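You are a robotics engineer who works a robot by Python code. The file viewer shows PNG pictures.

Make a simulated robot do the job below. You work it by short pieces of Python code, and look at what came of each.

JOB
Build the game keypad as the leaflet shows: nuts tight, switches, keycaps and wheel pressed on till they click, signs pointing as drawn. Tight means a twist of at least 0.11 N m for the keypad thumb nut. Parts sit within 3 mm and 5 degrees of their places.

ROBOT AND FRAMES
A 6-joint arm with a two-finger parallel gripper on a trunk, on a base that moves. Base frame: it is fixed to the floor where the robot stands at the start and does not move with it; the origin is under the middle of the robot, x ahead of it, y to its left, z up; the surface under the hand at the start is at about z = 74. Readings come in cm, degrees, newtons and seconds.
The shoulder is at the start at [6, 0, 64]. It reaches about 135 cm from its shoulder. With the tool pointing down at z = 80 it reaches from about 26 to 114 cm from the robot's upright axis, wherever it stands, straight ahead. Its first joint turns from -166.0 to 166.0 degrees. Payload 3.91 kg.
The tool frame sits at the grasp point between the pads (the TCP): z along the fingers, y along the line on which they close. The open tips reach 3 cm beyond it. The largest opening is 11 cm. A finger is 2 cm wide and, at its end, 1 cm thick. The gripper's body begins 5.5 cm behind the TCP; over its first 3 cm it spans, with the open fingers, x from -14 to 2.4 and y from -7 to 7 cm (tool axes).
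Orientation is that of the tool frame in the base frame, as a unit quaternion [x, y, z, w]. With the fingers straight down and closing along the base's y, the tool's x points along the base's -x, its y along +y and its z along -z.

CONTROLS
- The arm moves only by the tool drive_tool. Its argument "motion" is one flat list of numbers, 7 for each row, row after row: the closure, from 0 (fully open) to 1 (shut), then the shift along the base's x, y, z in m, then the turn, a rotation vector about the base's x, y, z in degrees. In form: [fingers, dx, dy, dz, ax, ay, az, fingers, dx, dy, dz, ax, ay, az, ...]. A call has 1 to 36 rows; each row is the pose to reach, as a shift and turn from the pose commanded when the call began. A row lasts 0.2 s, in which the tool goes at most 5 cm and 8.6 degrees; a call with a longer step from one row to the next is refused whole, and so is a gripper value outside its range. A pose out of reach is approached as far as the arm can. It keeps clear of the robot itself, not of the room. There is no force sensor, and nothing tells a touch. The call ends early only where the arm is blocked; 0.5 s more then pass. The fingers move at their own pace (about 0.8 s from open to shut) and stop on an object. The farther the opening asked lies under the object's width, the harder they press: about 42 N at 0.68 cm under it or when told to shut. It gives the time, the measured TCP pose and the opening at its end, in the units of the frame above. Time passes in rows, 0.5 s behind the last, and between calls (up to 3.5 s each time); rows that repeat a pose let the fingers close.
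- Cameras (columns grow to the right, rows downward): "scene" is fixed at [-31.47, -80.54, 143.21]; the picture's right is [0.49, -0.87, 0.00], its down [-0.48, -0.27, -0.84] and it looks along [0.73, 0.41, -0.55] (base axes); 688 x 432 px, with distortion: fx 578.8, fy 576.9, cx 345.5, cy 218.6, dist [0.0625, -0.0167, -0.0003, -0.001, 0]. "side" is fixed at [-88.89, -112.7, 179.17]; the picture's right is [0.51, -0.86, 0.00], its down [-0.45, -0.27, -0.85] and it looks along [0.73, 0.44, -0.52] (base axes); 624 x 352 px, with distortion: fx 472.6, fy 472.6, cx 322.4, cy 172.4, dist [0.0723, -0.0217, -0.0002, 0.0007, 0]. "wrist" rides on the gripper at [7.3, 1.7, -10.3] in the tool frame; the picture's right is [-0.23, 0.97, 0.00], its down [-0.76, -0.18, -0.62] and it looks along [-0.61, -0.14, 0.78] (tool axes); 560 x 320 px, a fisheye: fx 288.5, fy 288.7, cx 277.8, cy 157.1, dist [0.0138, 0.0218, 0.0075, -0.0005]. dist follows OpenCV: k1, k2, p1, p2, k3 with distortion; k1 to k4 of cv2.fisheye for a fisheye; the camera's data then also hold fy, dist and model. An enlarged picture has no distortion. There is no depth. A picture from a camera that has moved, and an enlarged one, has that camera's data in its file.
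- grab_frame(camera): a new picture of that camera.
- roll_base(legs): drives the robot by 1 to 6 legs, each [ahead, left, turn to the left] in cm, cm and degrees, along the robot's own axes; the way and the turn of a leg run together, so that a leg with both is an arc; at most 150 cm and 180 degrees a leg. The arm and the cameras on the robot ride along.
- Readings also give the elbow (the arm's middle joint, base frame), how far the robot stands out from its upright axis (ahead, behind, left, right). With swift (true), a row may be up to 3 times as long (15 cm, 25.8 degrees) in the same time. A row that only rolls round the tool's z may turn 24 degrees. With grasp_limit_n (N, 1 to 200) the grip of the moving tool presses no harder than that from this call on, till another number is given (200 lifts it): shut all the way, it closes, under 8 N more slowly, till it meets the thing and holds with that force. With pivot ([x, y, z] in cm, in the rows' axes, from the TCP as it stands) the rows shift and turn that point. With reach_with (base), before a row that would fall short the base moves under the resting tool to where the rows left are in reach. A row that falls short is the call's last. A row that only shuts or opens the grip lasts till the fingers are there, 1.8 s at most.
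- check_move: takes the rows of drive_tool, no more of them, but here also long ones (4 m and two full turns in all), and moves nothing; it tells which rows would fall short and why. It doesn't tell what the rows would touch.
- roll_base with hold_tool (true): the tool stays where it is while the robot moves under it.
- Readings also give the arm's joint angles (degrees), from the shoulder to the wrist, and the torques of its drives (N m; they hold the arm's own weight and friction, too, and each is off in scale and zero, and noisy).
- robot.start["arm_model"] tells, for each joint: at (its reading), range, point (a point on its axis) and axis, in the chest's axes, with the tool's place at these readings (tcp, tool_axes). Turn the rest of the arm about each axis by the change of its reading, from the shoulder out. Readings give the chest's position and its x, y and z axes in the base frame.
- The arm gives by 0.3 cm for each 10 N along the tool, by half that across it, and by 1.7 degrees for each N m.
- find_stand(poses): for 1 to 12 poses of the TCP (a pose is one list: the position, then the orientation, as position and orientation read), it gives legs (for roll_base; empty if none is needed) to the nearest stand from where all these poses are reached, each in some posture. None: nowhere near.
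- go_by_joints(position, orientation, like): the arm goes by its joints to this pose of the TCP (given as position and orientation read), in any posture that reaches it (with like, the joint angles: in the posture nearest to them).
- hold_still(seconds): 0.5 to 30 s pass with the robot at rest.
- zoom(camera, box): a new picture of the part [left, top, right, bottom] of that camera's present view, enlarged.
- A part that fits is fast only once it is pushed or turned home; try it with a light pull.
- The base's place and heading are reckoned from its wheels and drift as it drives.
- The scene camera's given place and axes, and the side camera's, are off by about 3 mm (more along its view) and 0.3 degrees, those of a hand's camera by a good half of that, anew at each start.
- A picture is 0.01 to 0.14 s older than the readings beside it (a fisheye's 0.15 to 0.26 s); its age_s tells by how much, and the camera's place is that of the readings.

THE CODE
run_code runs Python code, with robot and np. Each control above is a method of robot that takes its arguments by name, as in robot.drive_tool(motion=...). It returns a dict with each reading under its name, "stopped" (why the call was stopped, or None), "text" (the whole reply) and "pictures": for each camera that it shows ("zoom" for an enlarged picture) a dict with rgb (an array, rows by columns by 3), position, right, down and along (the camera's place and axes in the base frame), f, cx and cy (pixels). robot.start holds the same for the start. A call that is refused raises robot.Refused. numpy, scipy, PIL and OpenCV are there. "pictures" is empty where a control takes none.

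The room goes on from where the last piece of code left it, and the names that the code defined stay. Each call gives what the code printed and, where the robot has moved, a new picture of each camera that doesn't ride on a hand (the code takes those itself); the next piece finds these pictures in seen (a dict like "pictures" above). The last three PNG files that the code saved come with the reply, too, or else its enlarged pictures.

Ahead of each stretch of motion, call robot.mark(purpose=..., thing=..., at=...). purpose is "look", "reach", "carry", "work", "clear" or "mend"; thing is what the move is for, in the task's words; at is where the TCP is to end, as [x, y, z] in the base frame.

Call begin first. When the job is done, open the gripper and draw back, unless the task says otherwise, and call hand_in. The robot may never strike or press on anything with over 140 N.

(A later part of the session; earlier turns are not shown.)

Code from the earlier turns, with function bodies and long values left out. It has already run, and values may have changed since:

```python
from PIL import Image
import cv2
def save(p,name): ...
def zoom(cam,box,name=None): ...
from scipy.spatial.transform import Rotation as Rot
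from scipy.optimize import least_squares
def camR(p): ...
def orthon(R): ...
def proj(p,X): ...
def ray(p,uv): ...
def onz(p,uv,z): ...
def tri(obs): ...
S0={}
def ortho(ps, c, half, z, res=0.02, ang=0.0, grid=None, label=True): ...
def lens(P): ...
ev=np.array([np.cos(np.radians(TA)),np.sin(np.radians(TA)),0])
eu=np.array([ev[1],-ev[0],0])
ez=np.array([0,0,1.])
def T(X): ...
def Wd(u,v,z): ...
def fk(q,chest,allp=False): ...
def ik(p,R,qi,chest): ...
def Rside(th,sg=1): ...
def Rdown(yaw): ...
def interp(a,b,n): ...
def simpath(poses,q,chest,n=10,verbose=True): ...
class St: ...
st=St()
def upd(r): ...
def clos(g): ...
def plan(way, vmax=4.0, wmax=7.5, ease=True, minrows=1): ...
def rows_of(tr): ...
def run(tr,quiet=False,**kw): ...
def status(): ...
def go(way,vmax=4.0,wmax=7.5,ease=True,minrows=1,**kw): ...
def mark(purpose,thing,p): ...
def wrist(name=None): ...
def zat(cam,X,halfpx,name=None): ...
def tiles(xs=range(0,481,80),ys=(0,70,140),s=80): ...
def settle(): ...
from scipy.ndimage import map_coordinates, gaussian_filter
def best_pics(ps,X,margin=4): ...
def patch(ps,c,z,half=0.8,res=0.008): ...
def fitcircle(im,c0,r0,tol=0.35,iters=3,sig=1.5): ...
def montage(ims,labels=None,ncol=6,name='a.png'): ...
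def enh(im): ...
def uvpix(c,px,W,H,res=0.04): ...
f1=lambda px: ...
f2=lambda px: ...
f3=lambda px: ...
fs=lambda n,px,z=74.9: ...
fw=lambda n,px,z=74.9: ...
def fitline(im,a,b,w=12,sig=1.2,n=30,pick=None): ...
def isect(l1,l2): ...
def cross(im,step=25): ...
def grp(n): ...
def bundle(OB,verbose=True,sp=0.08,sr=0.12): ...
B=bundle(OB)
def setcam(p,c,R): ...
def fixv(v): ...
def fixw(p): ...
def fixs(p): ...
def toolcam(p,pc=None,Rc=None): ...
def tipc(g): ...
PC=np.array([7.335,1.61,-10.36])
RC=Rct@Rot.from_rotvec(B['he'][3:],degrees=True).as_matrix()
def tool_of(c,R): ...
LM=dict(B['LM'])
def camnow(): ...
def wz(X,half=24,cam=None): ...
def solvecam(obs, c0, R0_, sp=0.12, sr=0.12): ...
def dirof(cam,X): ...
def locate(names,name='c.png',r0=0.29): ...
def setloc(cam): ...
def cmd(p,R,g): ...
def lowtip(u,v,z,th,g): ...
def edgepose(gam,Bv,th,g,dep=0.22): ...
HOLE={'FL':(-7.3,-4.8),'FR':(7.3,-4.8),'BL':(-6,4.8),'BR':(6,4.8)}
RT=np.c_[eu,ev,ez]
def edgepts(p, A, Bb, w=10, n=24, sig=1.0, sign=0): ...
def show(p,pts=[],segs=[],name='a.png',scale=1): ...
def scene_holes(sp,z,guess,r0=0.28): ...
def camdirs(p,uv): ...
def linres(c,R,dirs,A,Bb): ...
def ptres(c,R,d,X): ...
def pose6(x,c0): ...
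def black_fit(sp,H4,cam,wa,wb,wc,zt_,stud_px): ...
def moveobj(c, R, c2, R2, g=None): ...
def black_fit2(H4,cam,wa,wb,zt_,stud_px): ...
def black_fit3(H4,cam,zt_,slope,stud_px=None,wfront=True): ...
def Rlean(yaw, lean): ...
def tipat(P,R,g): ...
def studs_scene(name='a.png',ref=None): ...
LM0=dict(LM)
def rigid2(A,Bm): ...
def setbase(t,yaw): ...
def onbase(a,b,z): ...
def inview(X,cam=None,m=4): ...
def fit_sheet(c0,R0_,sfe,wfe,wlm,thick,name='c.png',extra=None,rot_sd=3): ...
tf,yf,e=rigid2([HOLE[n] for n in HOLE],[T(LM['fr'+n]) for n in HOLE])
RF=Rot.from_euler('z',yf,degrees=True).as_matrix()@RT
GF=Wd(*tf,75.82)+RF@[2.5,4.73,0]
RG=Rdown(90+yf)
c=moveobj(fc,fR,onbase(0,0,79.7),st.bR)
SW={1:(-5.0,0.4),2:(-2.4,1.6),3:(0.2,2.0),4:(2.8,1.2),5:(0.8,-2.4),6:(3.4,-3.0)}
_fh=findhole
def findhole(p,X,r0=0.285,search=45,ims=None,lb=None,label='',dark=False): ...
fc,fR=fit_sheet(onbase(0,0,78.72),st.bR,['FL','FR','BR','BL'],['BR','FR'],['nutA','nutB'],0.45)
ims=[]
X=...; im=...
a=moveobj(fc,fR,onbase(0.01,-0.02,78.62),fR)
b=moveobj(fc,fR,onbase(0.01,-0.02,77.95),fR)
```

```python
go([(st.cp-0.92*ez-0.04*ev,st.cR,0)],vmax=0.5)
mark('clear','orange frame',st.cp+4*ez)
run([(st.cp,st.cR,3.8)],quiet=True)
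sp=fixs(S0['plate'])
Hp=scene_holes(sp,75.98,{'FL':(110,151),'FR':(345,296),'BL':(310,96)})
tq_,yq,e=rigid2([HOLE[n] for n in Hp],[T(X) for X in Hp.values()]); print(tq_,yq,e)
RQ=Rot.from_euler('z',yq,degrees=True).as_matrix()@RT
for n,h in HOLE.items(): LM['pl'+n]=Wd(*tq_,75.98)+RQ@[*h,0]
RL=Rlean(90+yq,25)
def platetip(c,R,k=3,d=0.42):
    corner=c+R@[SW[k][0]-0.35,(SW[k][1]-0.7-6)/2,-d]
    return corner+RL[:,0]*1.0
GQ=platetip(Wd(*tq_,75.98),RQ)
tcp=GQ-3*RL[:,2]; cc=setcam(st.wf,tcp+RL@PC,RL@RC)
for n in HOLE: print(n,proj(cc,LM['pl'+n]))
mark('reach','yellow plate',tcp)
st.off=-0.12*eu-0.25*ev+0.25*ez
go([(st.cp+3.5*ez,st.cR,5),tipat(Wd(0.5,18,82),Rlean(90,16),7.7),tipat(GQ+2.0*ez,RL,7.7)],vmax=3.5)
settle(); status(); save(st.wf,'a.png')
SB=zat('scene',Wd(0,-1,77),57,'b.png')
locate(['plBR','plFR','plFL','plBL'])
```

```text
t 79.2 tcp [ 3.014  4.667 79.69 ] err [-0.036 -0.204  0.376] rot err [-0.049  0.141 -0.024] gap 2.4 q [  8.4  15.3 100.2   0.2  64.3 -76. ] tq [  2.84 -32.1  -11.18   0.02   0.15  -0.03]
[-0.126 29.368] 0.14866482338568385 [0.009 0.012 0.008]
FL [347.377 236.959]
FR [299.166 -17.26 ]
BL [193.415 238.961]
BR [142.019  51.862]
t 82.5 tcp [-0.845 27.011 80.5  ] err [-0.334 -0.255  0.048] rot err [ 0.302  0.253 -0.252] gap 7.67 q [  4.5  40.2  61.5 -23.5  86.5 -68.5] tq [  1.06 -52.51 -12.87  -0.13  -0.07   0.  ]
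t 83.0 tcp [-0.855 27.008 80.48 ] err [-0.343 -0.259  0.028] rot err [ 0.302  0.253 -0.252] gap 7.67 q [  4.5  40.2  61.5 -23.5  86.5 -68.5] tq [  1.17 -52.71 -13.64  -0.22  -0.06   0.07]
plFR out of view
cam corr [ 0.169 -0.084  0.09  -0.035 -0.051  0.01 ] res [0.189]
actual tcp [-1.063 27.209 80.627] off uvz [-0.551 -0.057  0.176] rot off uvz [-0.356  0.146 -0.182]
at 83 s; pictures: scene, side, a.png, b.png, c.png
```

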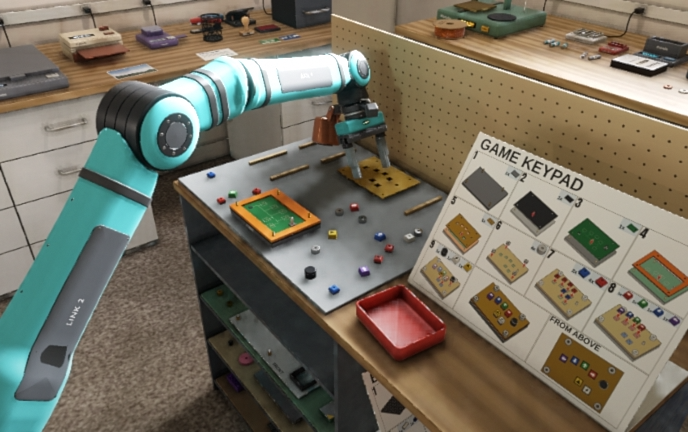

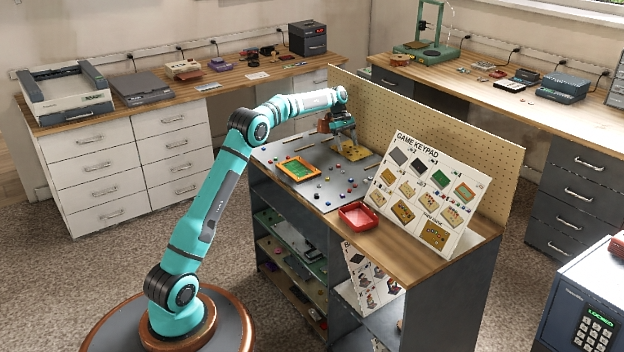

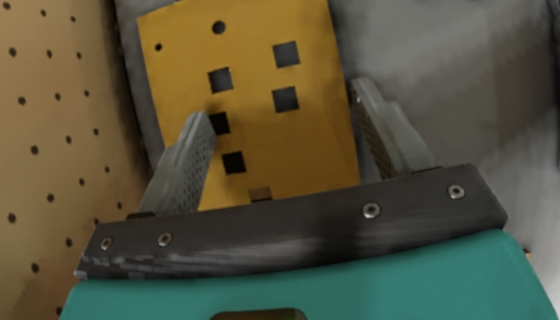

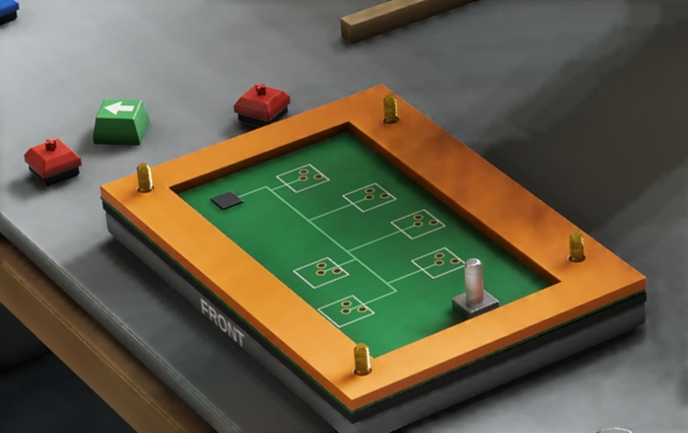

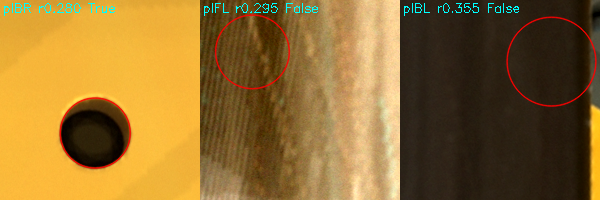

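```python
def first_edge(prof,rs,thr=10):
    # prof: n x 3 colours from outside to inside; sub-pixel place of the first clear step
    g=np.linalg.norm(np.gradient(prof,axis=0),axis=-1)/(rs[1]-rs[0]); m=g.max()
    for j in range(1,len(g)-1):
        if g[j]>=g[j-1] and g[j]>g[j+1] and g[j]>max(thr,0.22*m): return rs[j]
    return None
def sample(p,X):
    uv=proj(p,X); f=p.setdefault('_f',None)
    if f is None: f=p['_f']=gaussian_filter(np.asarray(p['rgb'],float),(1.2,1.2,0))
    h,w=f.shape[:2]
    if uv[...,0].min()<1 or uv[...,1].min()<1 or uv[...,0].max()>w-2 or uv[...,1].max()>h-2: return None
    return np.stack([map_coordinates(f[...,k],[uv[...,1],uv[...,0]],order=1) for k in range(3)],-1)
def isyellow(c): return c[0]>1.25*c[2]+8 and c[1]>1.15*c[2]+5 and c[0]>=c[1]*0.98 and c[1]>0.55*c[0]
def square_edges(p,c,R,k,w=0.3,half=0.7):
    out=[]; ctr=np.r_[SW[k],0]; rs=np.arange(-w,w,0.004)
    for ax in (0,1):
        for sg in (-1,1):
            nrm=np.zeros(3);nrm[ax]=sg; tg=np.zeros(3);tg[1-ax]=1; pts=[]
            for t in np.linspace(-0.4,0.4,7):
                Xl=ctr+tg*t+np.outer(half-rs,nrm); pr=sample(p,c+Xl@R.T)
                if pr is None or not isyellow(pr[:8].mean(0)): continue
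                e=first_edge(pr,rs,thr=250)
                if e is not None: pts.append((t,e))
            if len(pts)>=4:
                pts=np.array(pts); md=np.median(pts[:,1]); good=np.abs(pts[:,1]-md)<0.025
                if good.sum()>=4:
                    t,e=pts[good].mean(0); out.append((ctr+nrm*half,tg,c+R@(ctr+tg*t+nrm*(half-e)),(k,ax,sg)))
    return out
def locate_plate(c,R,ks=(1,2,3,4,5,6),cam0=None,name='c.png',setit=True,extra=[],quiet=False):
    camr=camnow(); cam=cam0 or camr; pics={}
    for k in ks:
        X=c+R@np.r_[SW[k],0]
        if inview(X,cam,10): pics[k]=wz(X,34,cam)
    for it,w in enumerate((0.42,0.16)):
        E=[]
        for k,p in pics.items():
            q=setcam(p,*cam); E+=[(a,tg,dirof(cam,Y),key) for a,tg,Y,key in square_edges(q,c,R,k,w)]
        def un(x): return camr[0]+x[:3],Rot.from_rotvec(x[3:],degrees=True).as_matrix()@camr[1]
        def f(x):
            cc,cR=un(x); r=[x[:3]/0.2,x[3:]/0.13]+[linres(cc,cR,d[None],c+R@a,c+R@(a+tg))/0.012 for a,tg,d,_ in E]+[ptres(cc,cR,d,X)/0.015 for X,d in extra]
            return np.concatenate(r)
        s=least_squares(f,np.zeros(6),loss='cauchy',f_scale=2) if it else least_squares(f,np.zeros(6),loss='soft_l1',f_scale=2)
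        cam=un(s.x)
    res=s.fun[6:6+len(E)]*0.012
    if not quiet: print('edges',len(E),'rms %.3f'%np.sqrt(np.mean(res**2)) if len(E) else '','bad',[(e[3],round(r,2)) for e,r in zip(E,res) if abs(r)>0.04],'corr',s.x)
    if name and pics:
        ims=[]
        for k,p in pics.items():
            X=c+R@np.r_[SW[k],0]; im,toW,toI=patch(setcam(p,*cam),X,X[2],half=1.0,res=0.01)
            Q=toI(np.array([c+R@[SW[k][0]+a*.7,SW[k][1]+b*.7,0] for a,b in((-1,-1),(1,-1),(1,1),(-1,1))])); im=im.copy(); cv2.polylines(im,[np.round(Q*16).astype(np.int32)],True,(0,255,255),1,cv2.LINE_AA,4); ims.append(im)
        montage(ims,[str(k) for k in pics],6,name)
    if setit: setloc(cam)
    return cam
qc=Wd(*tq_,75.98)
cam=locate_plate(qc,RQ,cam0=st.cam)
```

```text
edges 21 rms 0.019 bad [((2, 1, 1), np.float64(0.06)), ((5, 1, 1), np.float64(0.05))] corr [ 0.209 -0.155 -0.003  0.01  -0.016  0.113]
actual tcp [-1.022 27.258 80.534] off uvz [-0.51  -0.008  0.082] rot off uvz [-0.407  0.174 -0.079]
at 83 s; pictures: c.png
```

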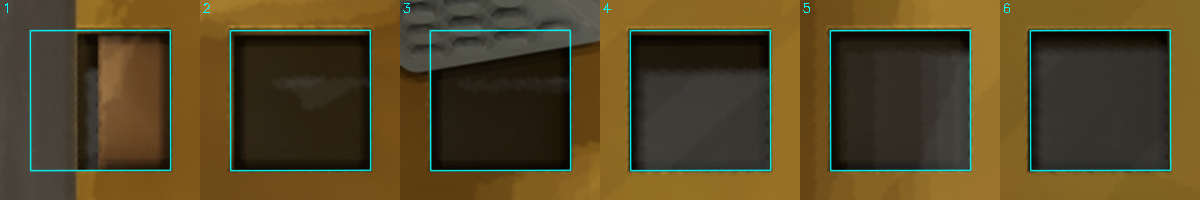

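```python
st.roff=st.roff*0.5
go([tipat(GQ+0.65*ez,RL,7.7)],vmax=0.7)
wrist()
cam=locate_plate(qc,RQ)
print('tip error',T(st.ap+3*st.aR[:,2])-T(GQ))
zoom('wrist',[165,70,265,170],'a.png')
```

```text
t 83.9 tcp [-0.213 26.746 79.52 ] err [-0.091 -0.278  0.251] rot err [ 0.409  0.124 -0.233] gap 7.67 q [  4.8  39.8  63.2 -23.6  85.2 -68.3] tq [  1.75 -52.71 -13.3   -0.22  -0.05  -0.06]
edges 19 rms 0.020 bad [((2, 1, 1), np.float64(0.05)), ((5, 1, 1), np.float64(0.05))] corr [ 0.214 -0.057  0.279  0.018 -0.02   0.043]
actual tcp [-0.506 27.017 79.721] off uvz [-0.384 -0.008  0.452] rot off uvz [-0.256  0.406 -0.065]
tip error [ 0.11  -0.002  1.013]
at 84 s; pictures: scene, side, c.png, a.png
```

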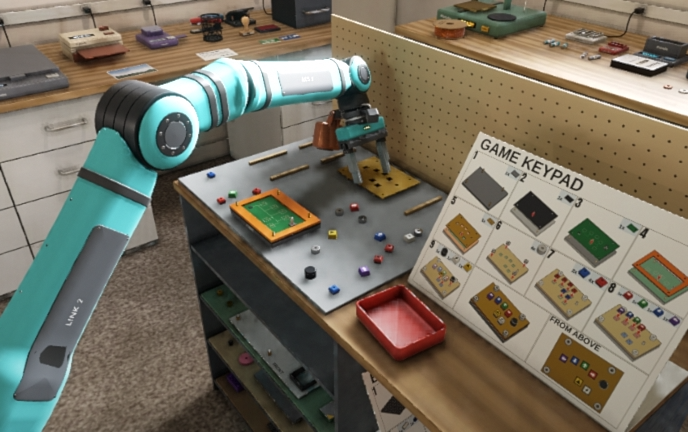

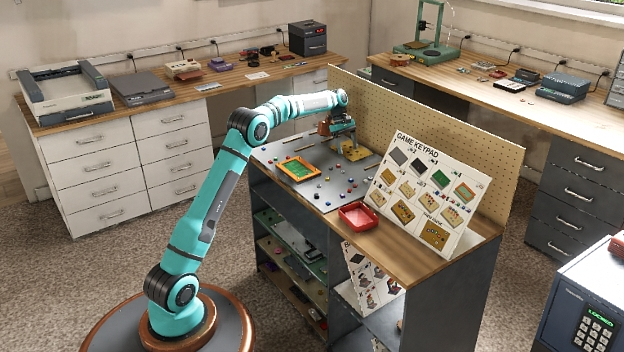

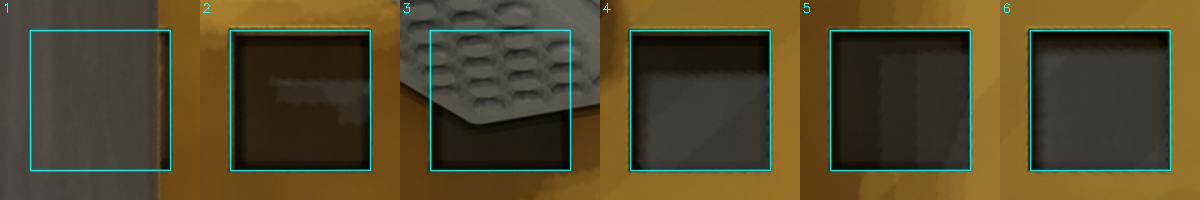

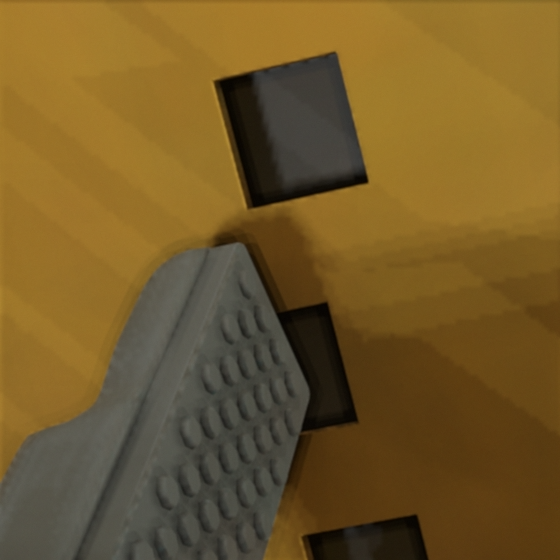

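```python
wrist()
cam=locate_plate(qc,RQ)
print('tip error',T(st.ap+3*st.aR[:,2])-T(GQ), st.wf['age_s'])
```

```text
edges 19 rms 0.020 bad [((2, 1, 1), np.float64(0.05)), ((5, 1, 1), np.float64(0.05))] corr [ 0.214 -0.057  0.28   0.018 -0.02   0.043]
actual tcp [-0.506 27.017 79.722] off uvz [-0.384 -0.008  0.453] rot off uvz [-0.256  0.407 -0.065]
tip error [ 0.111 -0.003  1.013] 0.21
at 84 s; pictures: c.png
```

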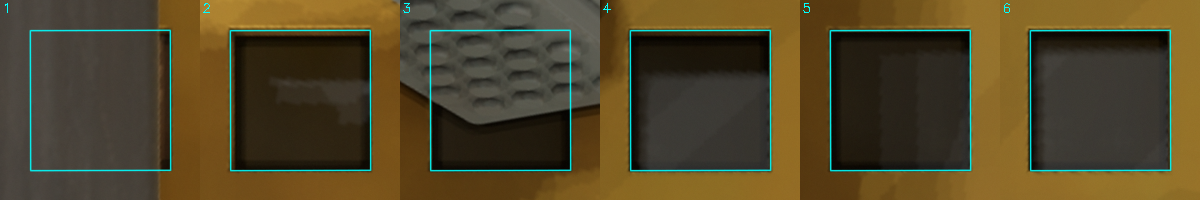

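```python
settle(); status()
cam=locate_plate(qc,RQ)
print('tip error',T(st.ap+3*st.aR[:,2])-T(GQ))
```

```text
t 84.4 tcp [-0.2   26.741 79.51 ] err [-0.078 -0.284  0.241] rot err [ 0.409  0.124 -0.233] gap 7.67 q [  4.8  39.8  63.3 -23.6  85.1 -68.3] tq [  0.91 -52.35 -13.22  -0.12  -0.1    0.02]
edges 18 rms 0.026 bad [((1, 0, 1), np.float64(-0.07)), ((2, 1, 1), np.float64(0.05)), ((5, 1, 1), np.float64(0.05))] corr [ 0.135 -0.117  0.069  0.01  -0.008  0.03 ]
actual tcp [-0.395 26.956 79.501] off uvz [-0.273 -0.069  0.232] rot off uvz [-0.258  0.41  -0.07 ]
tip error [ 0.222 -0.064  0.792]
at 84 s; pictures: scene, side, c.png
```

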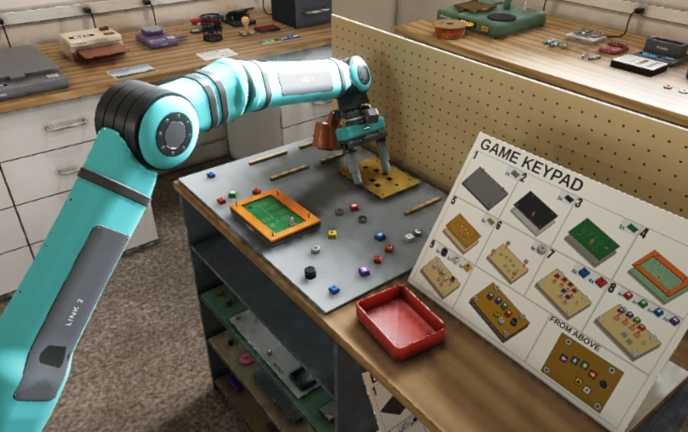

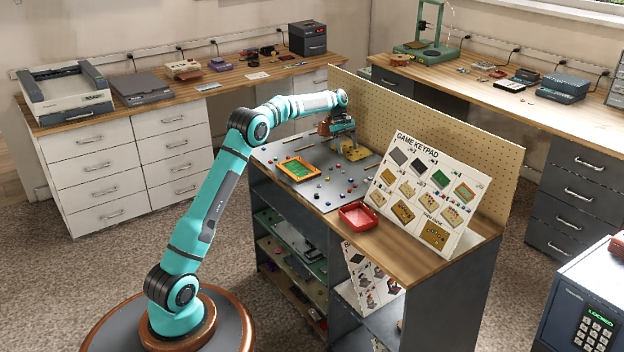

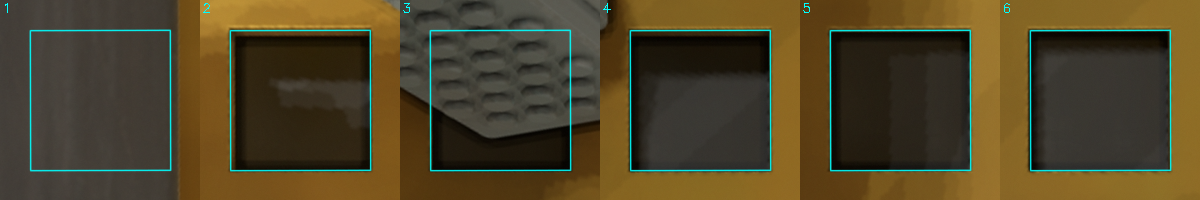

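```python
p0=st.cp.copy(); d=-0.17*eu+0.05*ev
run([(p0+d-0.15*ez,st.cR,7.7),(p0+d-0.4*ez,st.cR,7.7),(p0+d-0.65*ez,st.cR,7.7),(p0+d-0.79*ez,st.cR,7.7)],quiet=True)
settle(); status()
cam=locate_plate(qc,RQ,ks=(2,4,5,6))
print('tip error',T(st.ap+3*st.aR[:,2])-T(GQ))
zoom('wrist',[165,70,265,170],'a.png'); zat('scene',GQ,30,'b.png')
```

```text
t 86.1 tcp [-0.43 26.85 78.7 ] err [-0.139 -0.225  0.221] rot err [ 0.409  0.124 -0.233] gap 7.67 q [  4.8  40.1  63.5 -23.6  84.6 -68. ] tq [  1.05 -51.63 -12.76  -0.12  -0.07   0.  ]
edges 16 rms 0.019 bad [((2, 1, 1), np.float64(0.04)), ((5, 1, 1), np.float64(0.05))] corr [ 0.298 -0.065  0.007 -0.004 -0.002  0.038]
actual tcp [-0.525 27.073 78.767] off uvz [-0.234 -0.002  0.288] rot off uvz [-0.248  0.33  -0.051]
tip error [0.095 0.054 0.06 ]
at 86 s; pictures: scene, side, c.png, a.png, b.png
```

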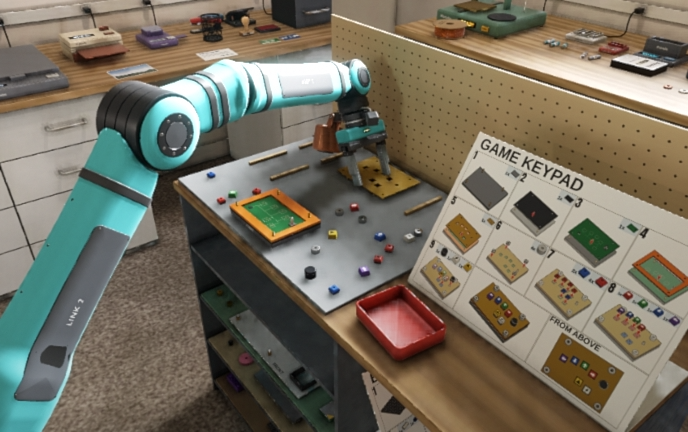

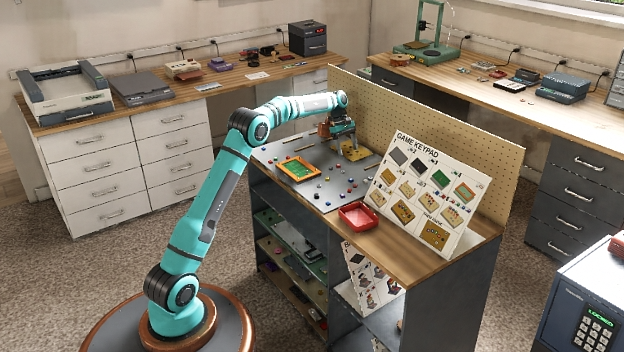

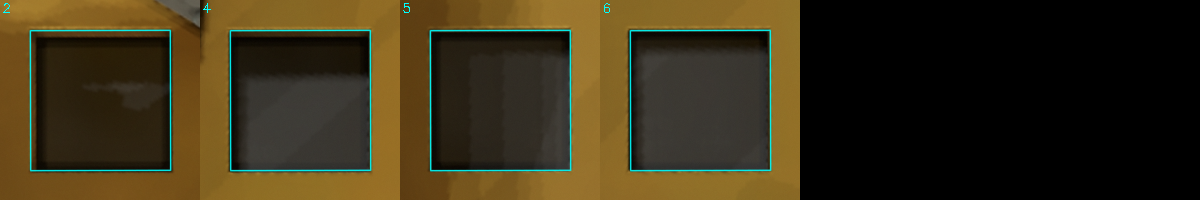

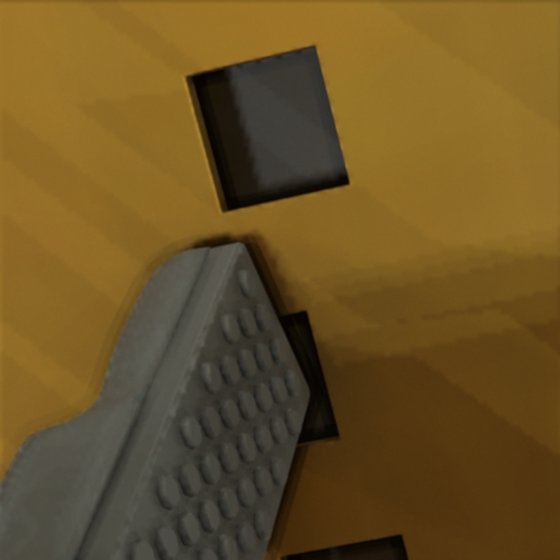

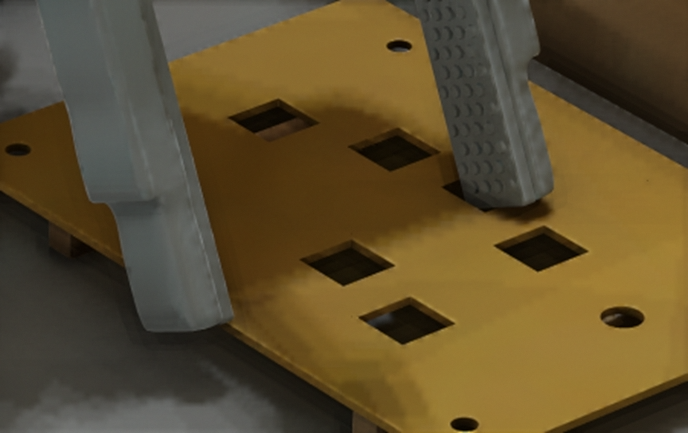

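```python
run([(st.cp-0.05*eu-0.03*ez-0.03*ev,st.cR,7.7),(st.cp-0.05*eu-0.03*ez-0.03*ev,st.cR,0),(st.cp-0.05*eu-0.03*ez-0.03*ev,st.cR,0)])
mark('carry','yellow plate',onbase(0,-2.35,80))
go([(st.cp+2.5*ez,st.cR,0)],vmax=0.9)
wrist('a.png'); zat('scene',Wd(0,29,78),57,'b.png')
```

```text
t 87.1 tcp [-0.414 26.889 78.71 ] err [-0.073 -0.155  0.261] rot err [ 0.409  0.124 -0.233] gap 7.26 q [  4.8  40.1  63.5 -23.6  84.7 -68. ] tq [  1.29 -52.99 -14.87  -0.33   0.43  -0.11]
t 88.3 tcp [-0.496 26.877 81.21 ] err [-0.154 -0.168  0.261] rot err [ 0.085  0.207 -0.158] gap 7.26 q [  4.7  39.7  61.7 -23.8  86.9 -68.9] tq [  1.13 -54.67 -14.48  -0.52   0.17   0.09]
at 88 s; pictures: scene, side, a.png, b.png
```

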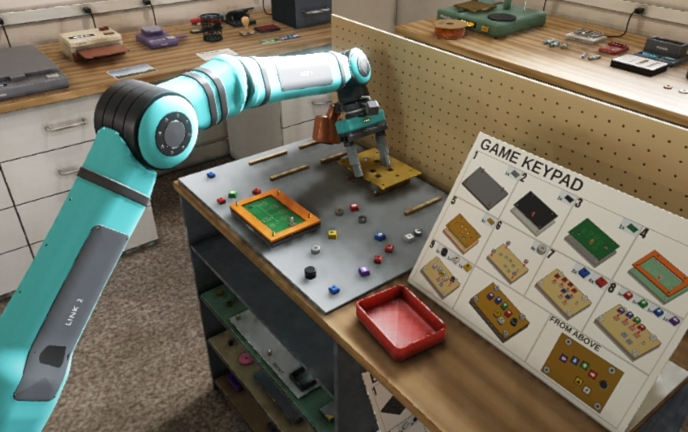

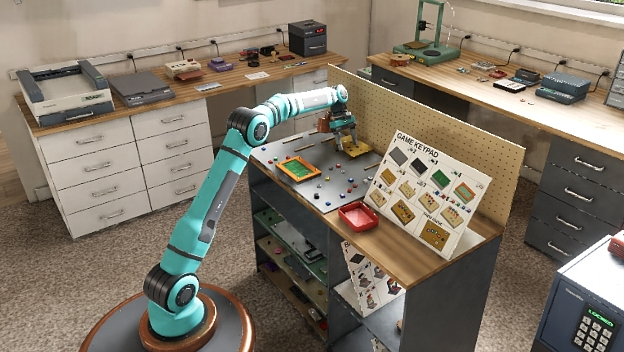

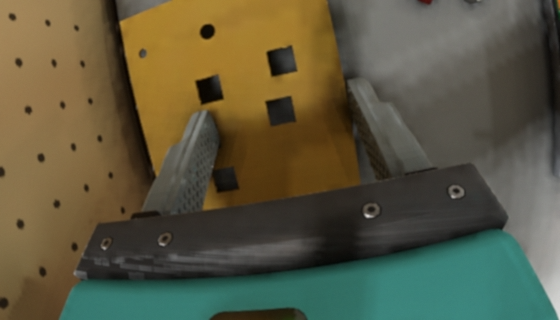

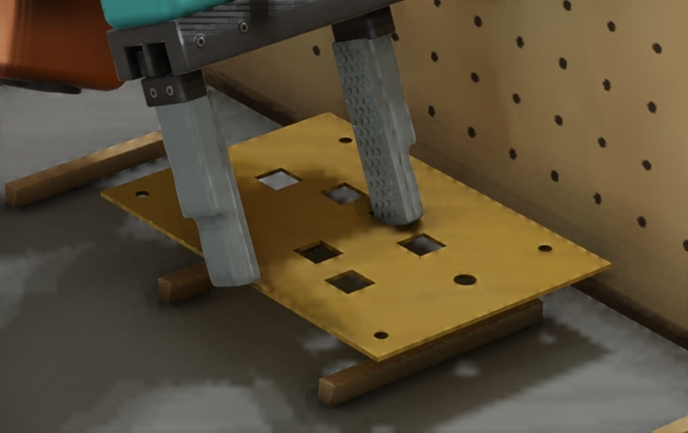

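```python
st.off=-0.22*eu-0.05*ev+0.28*ez; st.ap=st.cp+st.off
c1=qc+2.5*ez
a=moveobj(c1,RQ,Wd(0,22,80.8),RQ); b=moveobj(c1,RQ,Wd(0.3,4,80.6),st.bR); c=moveobj(c1,RQ,onbase(0,0,79.3),st.bR)
go([a,b,c],vmax=2.5)
settle(); status(); save(st.wf,'a.png')
SB=zat('scene',Wd(0,-1,78),57,'b.png')
LM['nutA']=LM0['nutA']
qc2,qR2=fit_sheet(onbase(0,0,79.3),st.bR,['FL','FR','BR','BL'],['BR','FR'],['nutA','nutB'],0.17)
```

```text
t 91.4 tcp [ 0.229 -2.345 81.99 ] err [ 0.073 -0.106  0.221] rot err [-0.04   0.214  0.205] gap 7.26 q [ -2.4  12.7 103.5 -23.5  76.  -57.2] tq [  1.4  -33.31 -13.57  -0.27   0.31  -0.01]
t 91.9 tcp [ 0.223 -2.358 82.03 ] err [ 0.068 -0.119  0.261] rot err [-0.04   0.214  0.205] gap 7.26 q [ -2.4  12.6 103.5 -23.5  76.  -57.2] tq [  1.8  -33.31 -14.    -0.39   0.17   0.  ]
cost 2.2 cam [ 0.176 -0.1    0.042 -0.017 -0.036  0.011] sd [0.031 0.046 0.327 0.471 2.806 0.266]
sheet vs base: uvz [ 0.148  0.038 79.288] rot [-0.127 -0.005  0.32 ]
   FL [ 0.175 -0.003  1.028]
   FR [0.174 0.078 1.029]
   BL [0.121 0.003 1.006]
   BR [0.121 0.071 1.007]
actual tcp [ 0.09  -2.238 82.09 ] off uvz [-0.065  0.001  0.321] rot off uvz [-0.373 -0.138  0.156]
at 92 s; pictures: scene, side, a.png, b.png, c.png
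```

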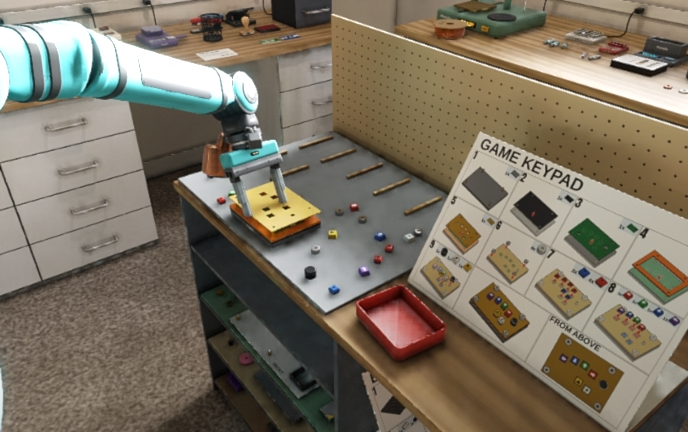

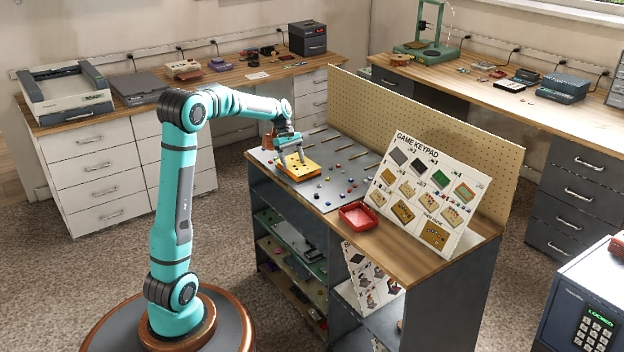

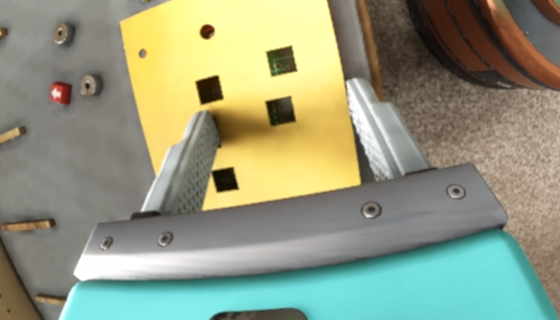

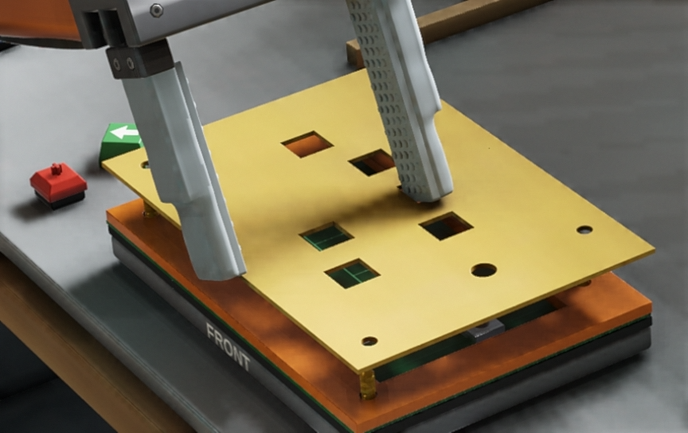

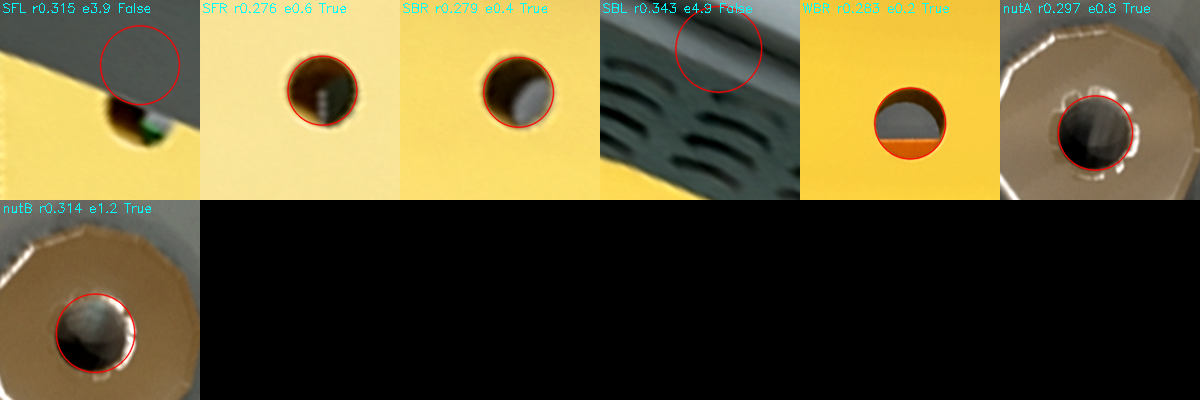

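```python
def plate_extra(c,R):
    cam=st.cam; E=[]
    for k in (2,4,5,6):
        X=c+R@np.r_[SW[k],0]; E+=[(a,tg,dirof(cam,Y)) for a,tg,Y,key in square_edges(wz(X,34,cam),c,R,k,0.25)]
    sc=B['cams']['S']; SE=[]; ims=[]
    for A,Bb in (([-8.5,-5.9,0],[-8.5,-4.9,0]),([-8.5,0,0],[-8.5,5.5,0]),([-3,6,0],[7.5,6,0])):
        A=np.array(A,float);Bb=np.array(Bb,float); p=fixs(zat('scene',c+R@((A+Bb)/2),40)); pts=edgepts(p,c+R@A,c+R@Bb,w=14,n=10); SE.append((A,Bb,camdirs(p,pts))); ims.append(show(p,pts,name=None)[::2,::2])
    montage(ims,None,3,'a.png')
    def ex(c,R,cc,cR): return [linres(cc,cR,d[None],c+R@a,c+R@(a+tg))/0.015 for a,tg,d in E]+[linres(*sc,d,c+R@A,c+R@Bb)/0.04 for A,Bb,d in SE]
    return ex
qc2,qR2=fit_sheet(qc2,qR2,['FR','BR'],['BR'],['nutA','nutB'],0.17,extra=plate_extra(qc2,qR2))
```

```text
cost 17.8 cam [ 0.178 -0.124  0.005 -0.032 -0.055  0.036] sd [0.025 0.024 0.02  0.11  0.074 0.098]
sheet vs base: uvz [ 0.151  0.045 79.249] rot [-0.148 -0.411  0.236]
   FL [0.172 0.015 0.939]
   FR [0.171 0.075 1.044]
   BL [0.133 0.02  0.923]
   BR [0.132 0.069 1.009]
actual tcp [ 0.111 -2.223 82.053] off uvz [-0.044  0.017  0.284] rot off uvz [-0.35  -0.144  0.18 ]
at 92 s; pictures: a.png, c.png
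```

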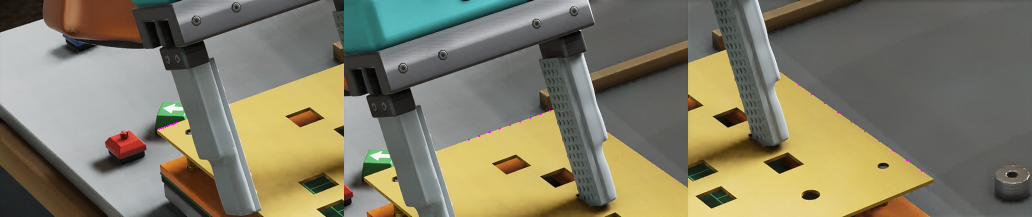

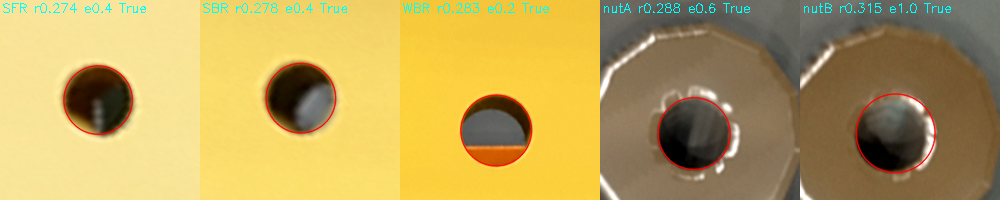

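```python
a=moveobj(qc2,qR2,onbase(0.02,0,78.95),st.bR); b=moveobj(qc2,qR2,onbase(0.02,0,78.48),st.bR)
run([a,(0.4*a[0]+0.6*b[0],a[1],0),b],quiet=True)
settle(); status()
st.cam=camnow()
qc2,qR2=fit_sheet(onbase(0,0,78.48),st.bR,['FR','BR'],['BR'],['nutA','nutB'],0.17)
qc2,qR2=fit_sheet(onbase(0,0,78.48),st.bR,['FR','BR'],['BR'],['nutA','nutB'],0.17,extra=plate_extra(onbase(0,0,78.48),st.bR))
ims=[]
X=LM['stBR']; im,toW,toI=patch(wz(X,24,st.cam),X,78.1,half=0.6,res=0.003); ims.append(cross(im,33))
X=onbase(6,0.6,78.5); im,toW,toI=patch(wz(X,24,st.cam),X,78.5,half=0.6,res=0.003); ims.append(cross(im,33))
montage(ims,None,3,'b.png')
```

```text
t 93.4 tcp [ 0.067 -2.554 81.22 ] err [ 0.033 -0.264  0.223] rot err [0.116 0.066 0.005] gap 7.26 q [ -2.4  12.8 104.  -23.1  74.9 -56.7] tq [  0.9  -32.3  -13.41  -0.36   0.17  -0.04]
cost 1.0 cam [ 0.116 -0.026  0.057 -0.013 -0.044  0.016] sd [0.03  0.046 0.327 0.46  2.808 0.269]
sheet vs base: uvz [ 0.024 -0.01  78.481] rot [ 0.234  0.033 -0.248]
   FL [0.003 0.023 0.195]
   FR [ 0.004 -0.04   0.187]
   BL [0.045 0.017 0.234]
   BR [ 0.045 -0.035  0.227]
actual tcp [ 0.008 -2.324 81.347] off uvz [-0.027 -0.034  0.35 ] rot off uvz [-0.264  0.099  0.099]
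cost 14.5 cam [ 0.105 -0.033  0.032 -0.034 -0.067  0.045] sd [0.025 0.024 0.02  0.112 0.075 0.098]
sheet vs base: uvz [ 0.041 -0.047 78.524] rot [ 0.138  0.275 -0.049]
   FL [ 0.036 -0.04   0.277]
   FR [ 0.036 -0.052  0.207]
   BL [ 0.045 -0.041  0.294]
   BR [ 0.045 -0.051  0.237]
actual tcp [ 0.02  -2.326 81.323] off uvz [-0.015 -0.036  0.325] rot off uvz [-0.235  0.088  0.128]
at 93 s; pictures: scene, side, a.png, c.png, b.png
```

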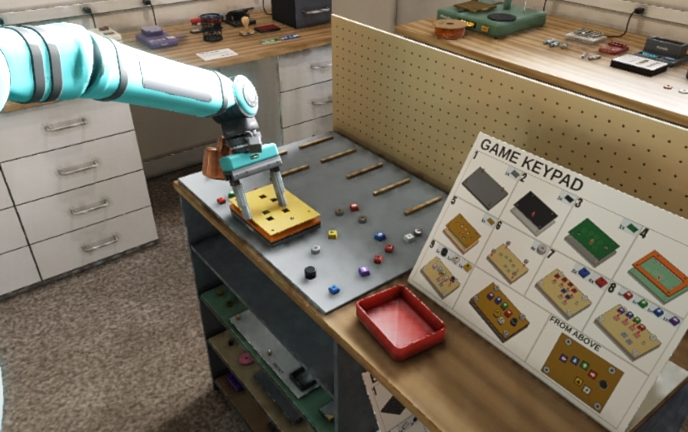

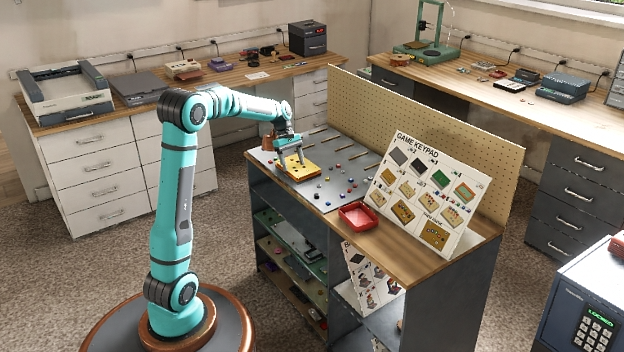

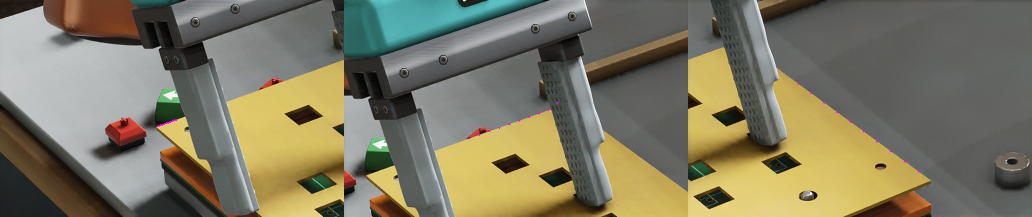

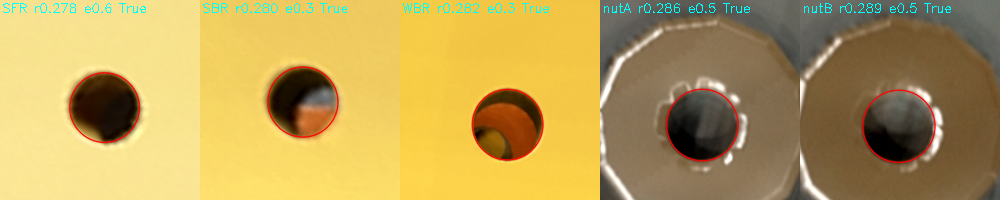

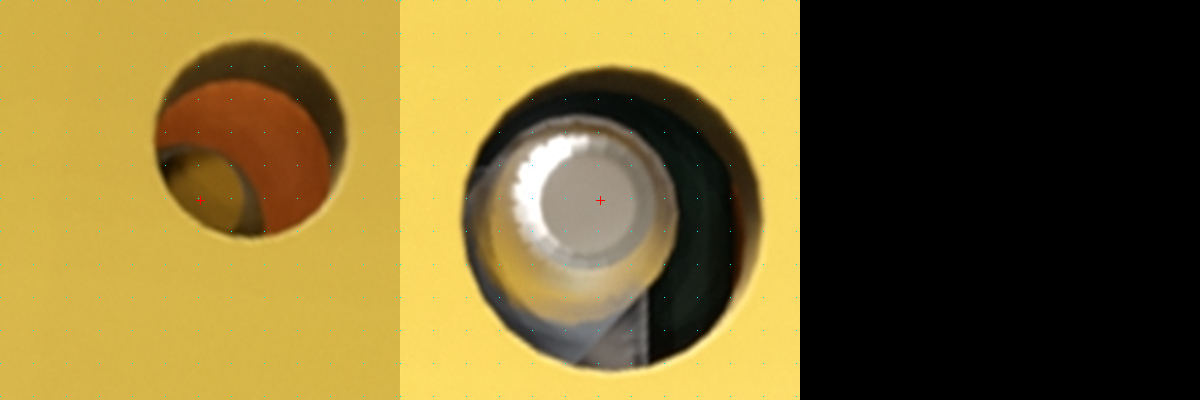

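```python
a=moveobj(qc2,qR2,onbase(-0.005,0.0,78.44),qR2); b=moveobj(qc2,qR2,onbase(-0.005,0.0,77.8),qR2)
run([a]+[(a[0]+(b[0]-a[0])*s,a[1],0) for s in (0.2,0.45,0.75,1)])
SB=zat('scene',Wd(0,-1,78),57,'b.png')
```

```text
t 94.8 tcp [ 0.007 -2.385 80.5  ] err [ 0.018 -0.141  0.227] rot err [ 0.147  0.221 -0.029] gap 7.26 q [ -2.4  13.2 104.3 -23.1  74.4 -56.4] tq [  1.31 -33.35 -13.6   -0.28   0.12  -0.05]
at 95 s; pictures: scene, side, b.png
```

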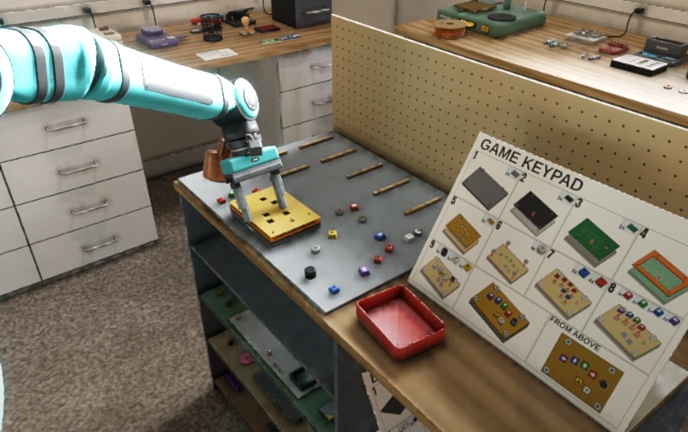

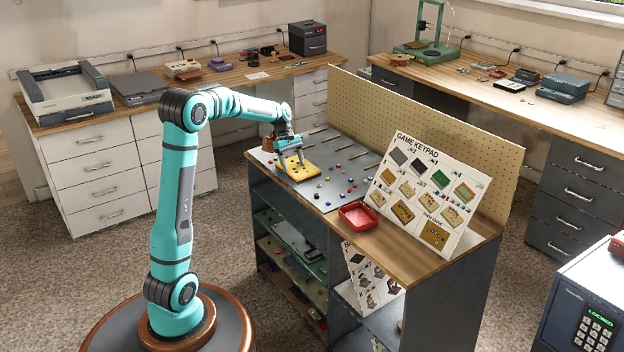

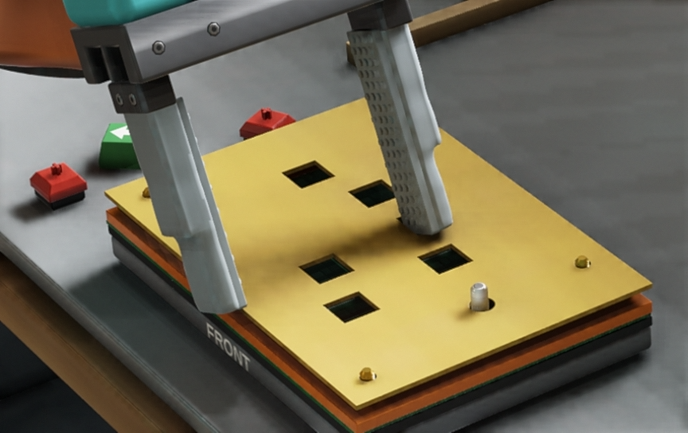

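```python
go([(st.cp-0.52*ez,st.cR,0)],vmax=0.3)
mark('clear','yellow plate',st.cp+4*ez)
run([(st.cp,st.cR,7.62)]*2,quiet=True)
st.off=-0.05*eu-0.12*ev+0.28*ez; st.roff=np.array([0.1,0.15,0.05])
NA=LM['nutA'].copy()
RN=Rdown(178)
mark('reach','thumb nut',np.r_[NA[:2],78.15])
go([(st.cp+1.5*ez,st.cR,7.62),tipat(Wd(2.5,4,82.5),Rlean(125,12),5),tipat(np.r_[NA[:2],78.0],RN,3.0)],vmax=3)
settle(); status(); save(st.wf,'a.png')
SB=zat('scene',Wd(0,-1,77),57,'b.png')
locate(['nutA','nutB'],r0=0.3)
```

```text
t 95.5 tcp [-0.147 -2.406 80.24 ] err [-0.136 -0.162  0.487] rot err [-0.002  0.286  0.132] gap 7.26 q [ -2.5  13.3 104.4 -23.2  74.3 -56.3] tq [  0.29 -30.74 -12.6    0.42  -0.57   0.02]
t 99.8 tcp [ 6.702 12.732 80.87 ] err [ 0.082 -0.099  0.15 ] rot err [0.187 0.014 0.303] gap 2.99 q [  12.5   21.3   90.2    0.1   68.1 -168. ] tq [  1.18 -37.93 -13.48   0.18   0.01  -0.03]
t 100.3 tcp [ 6.702 12.732 80.87 ] err [ 0.082 -0.099  0.15 ] rot err [0.187 0.014 0.303] gap 2.99 q [  12.5   21.3   90.2    0.1   68.1 -168. ] tq [  0.73 -38.1  -13.26   0.33   0.     0.02]
cam corr [ 0.078  0.039  0.065  0.024 -0.014  0.016] res [0.366 0.364]
actual tcp [ 6.666 12.857 80.97 ] off uvz [0.046 0.026 0.25 ] rot off uvz [-0.116  0.118  0.43 ]
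at 100 s; pictures: scene, side, a.png, b.png, c.png
```

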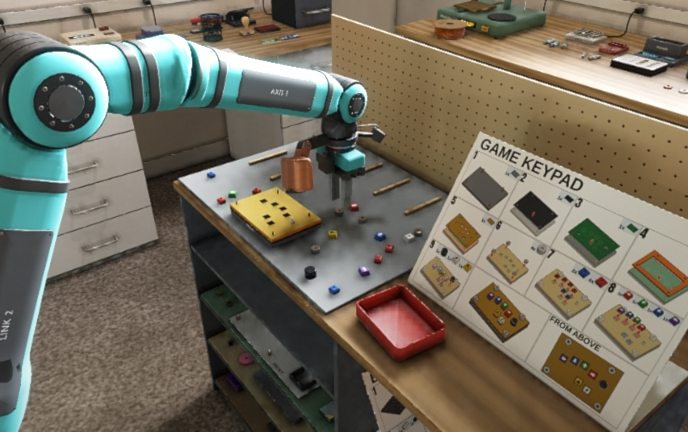

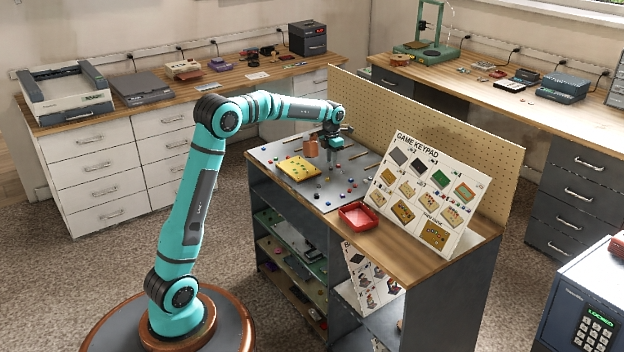

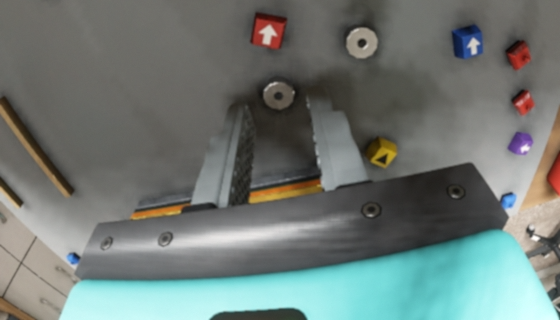

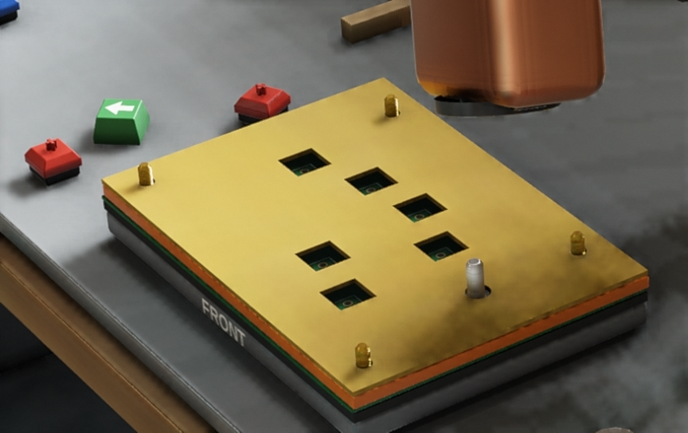

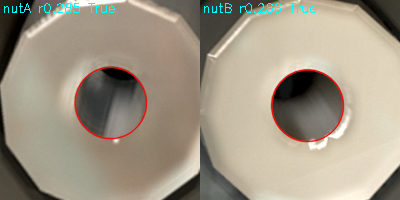

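```python
NA=LM['nutA']; p=wz(NA,26,st.cam); im,toW,toI=patch(p,NA,NA[2],half=1.3,res=0.005); Image.fromarray(cross(im,40)).save('a.png'); print(T(st.cam[0]))
p=fixs(zat('scene',NA,20)); im2,_,_=patch(p,NA+0.6*eu-0.3*ev,NA[2],half=1.8,res=0.008); Image.fromarray(cross(im2,25)).save('b.png'); print(T(p['position']))
LM0=dict(LM0); tw=studs_scene('c.png')
```

```text
[ 8.498 20.133 91.335]
[ 91.536 -51.511 143.065]
at 100 s; pictures: a.png, b.png, c.png
```

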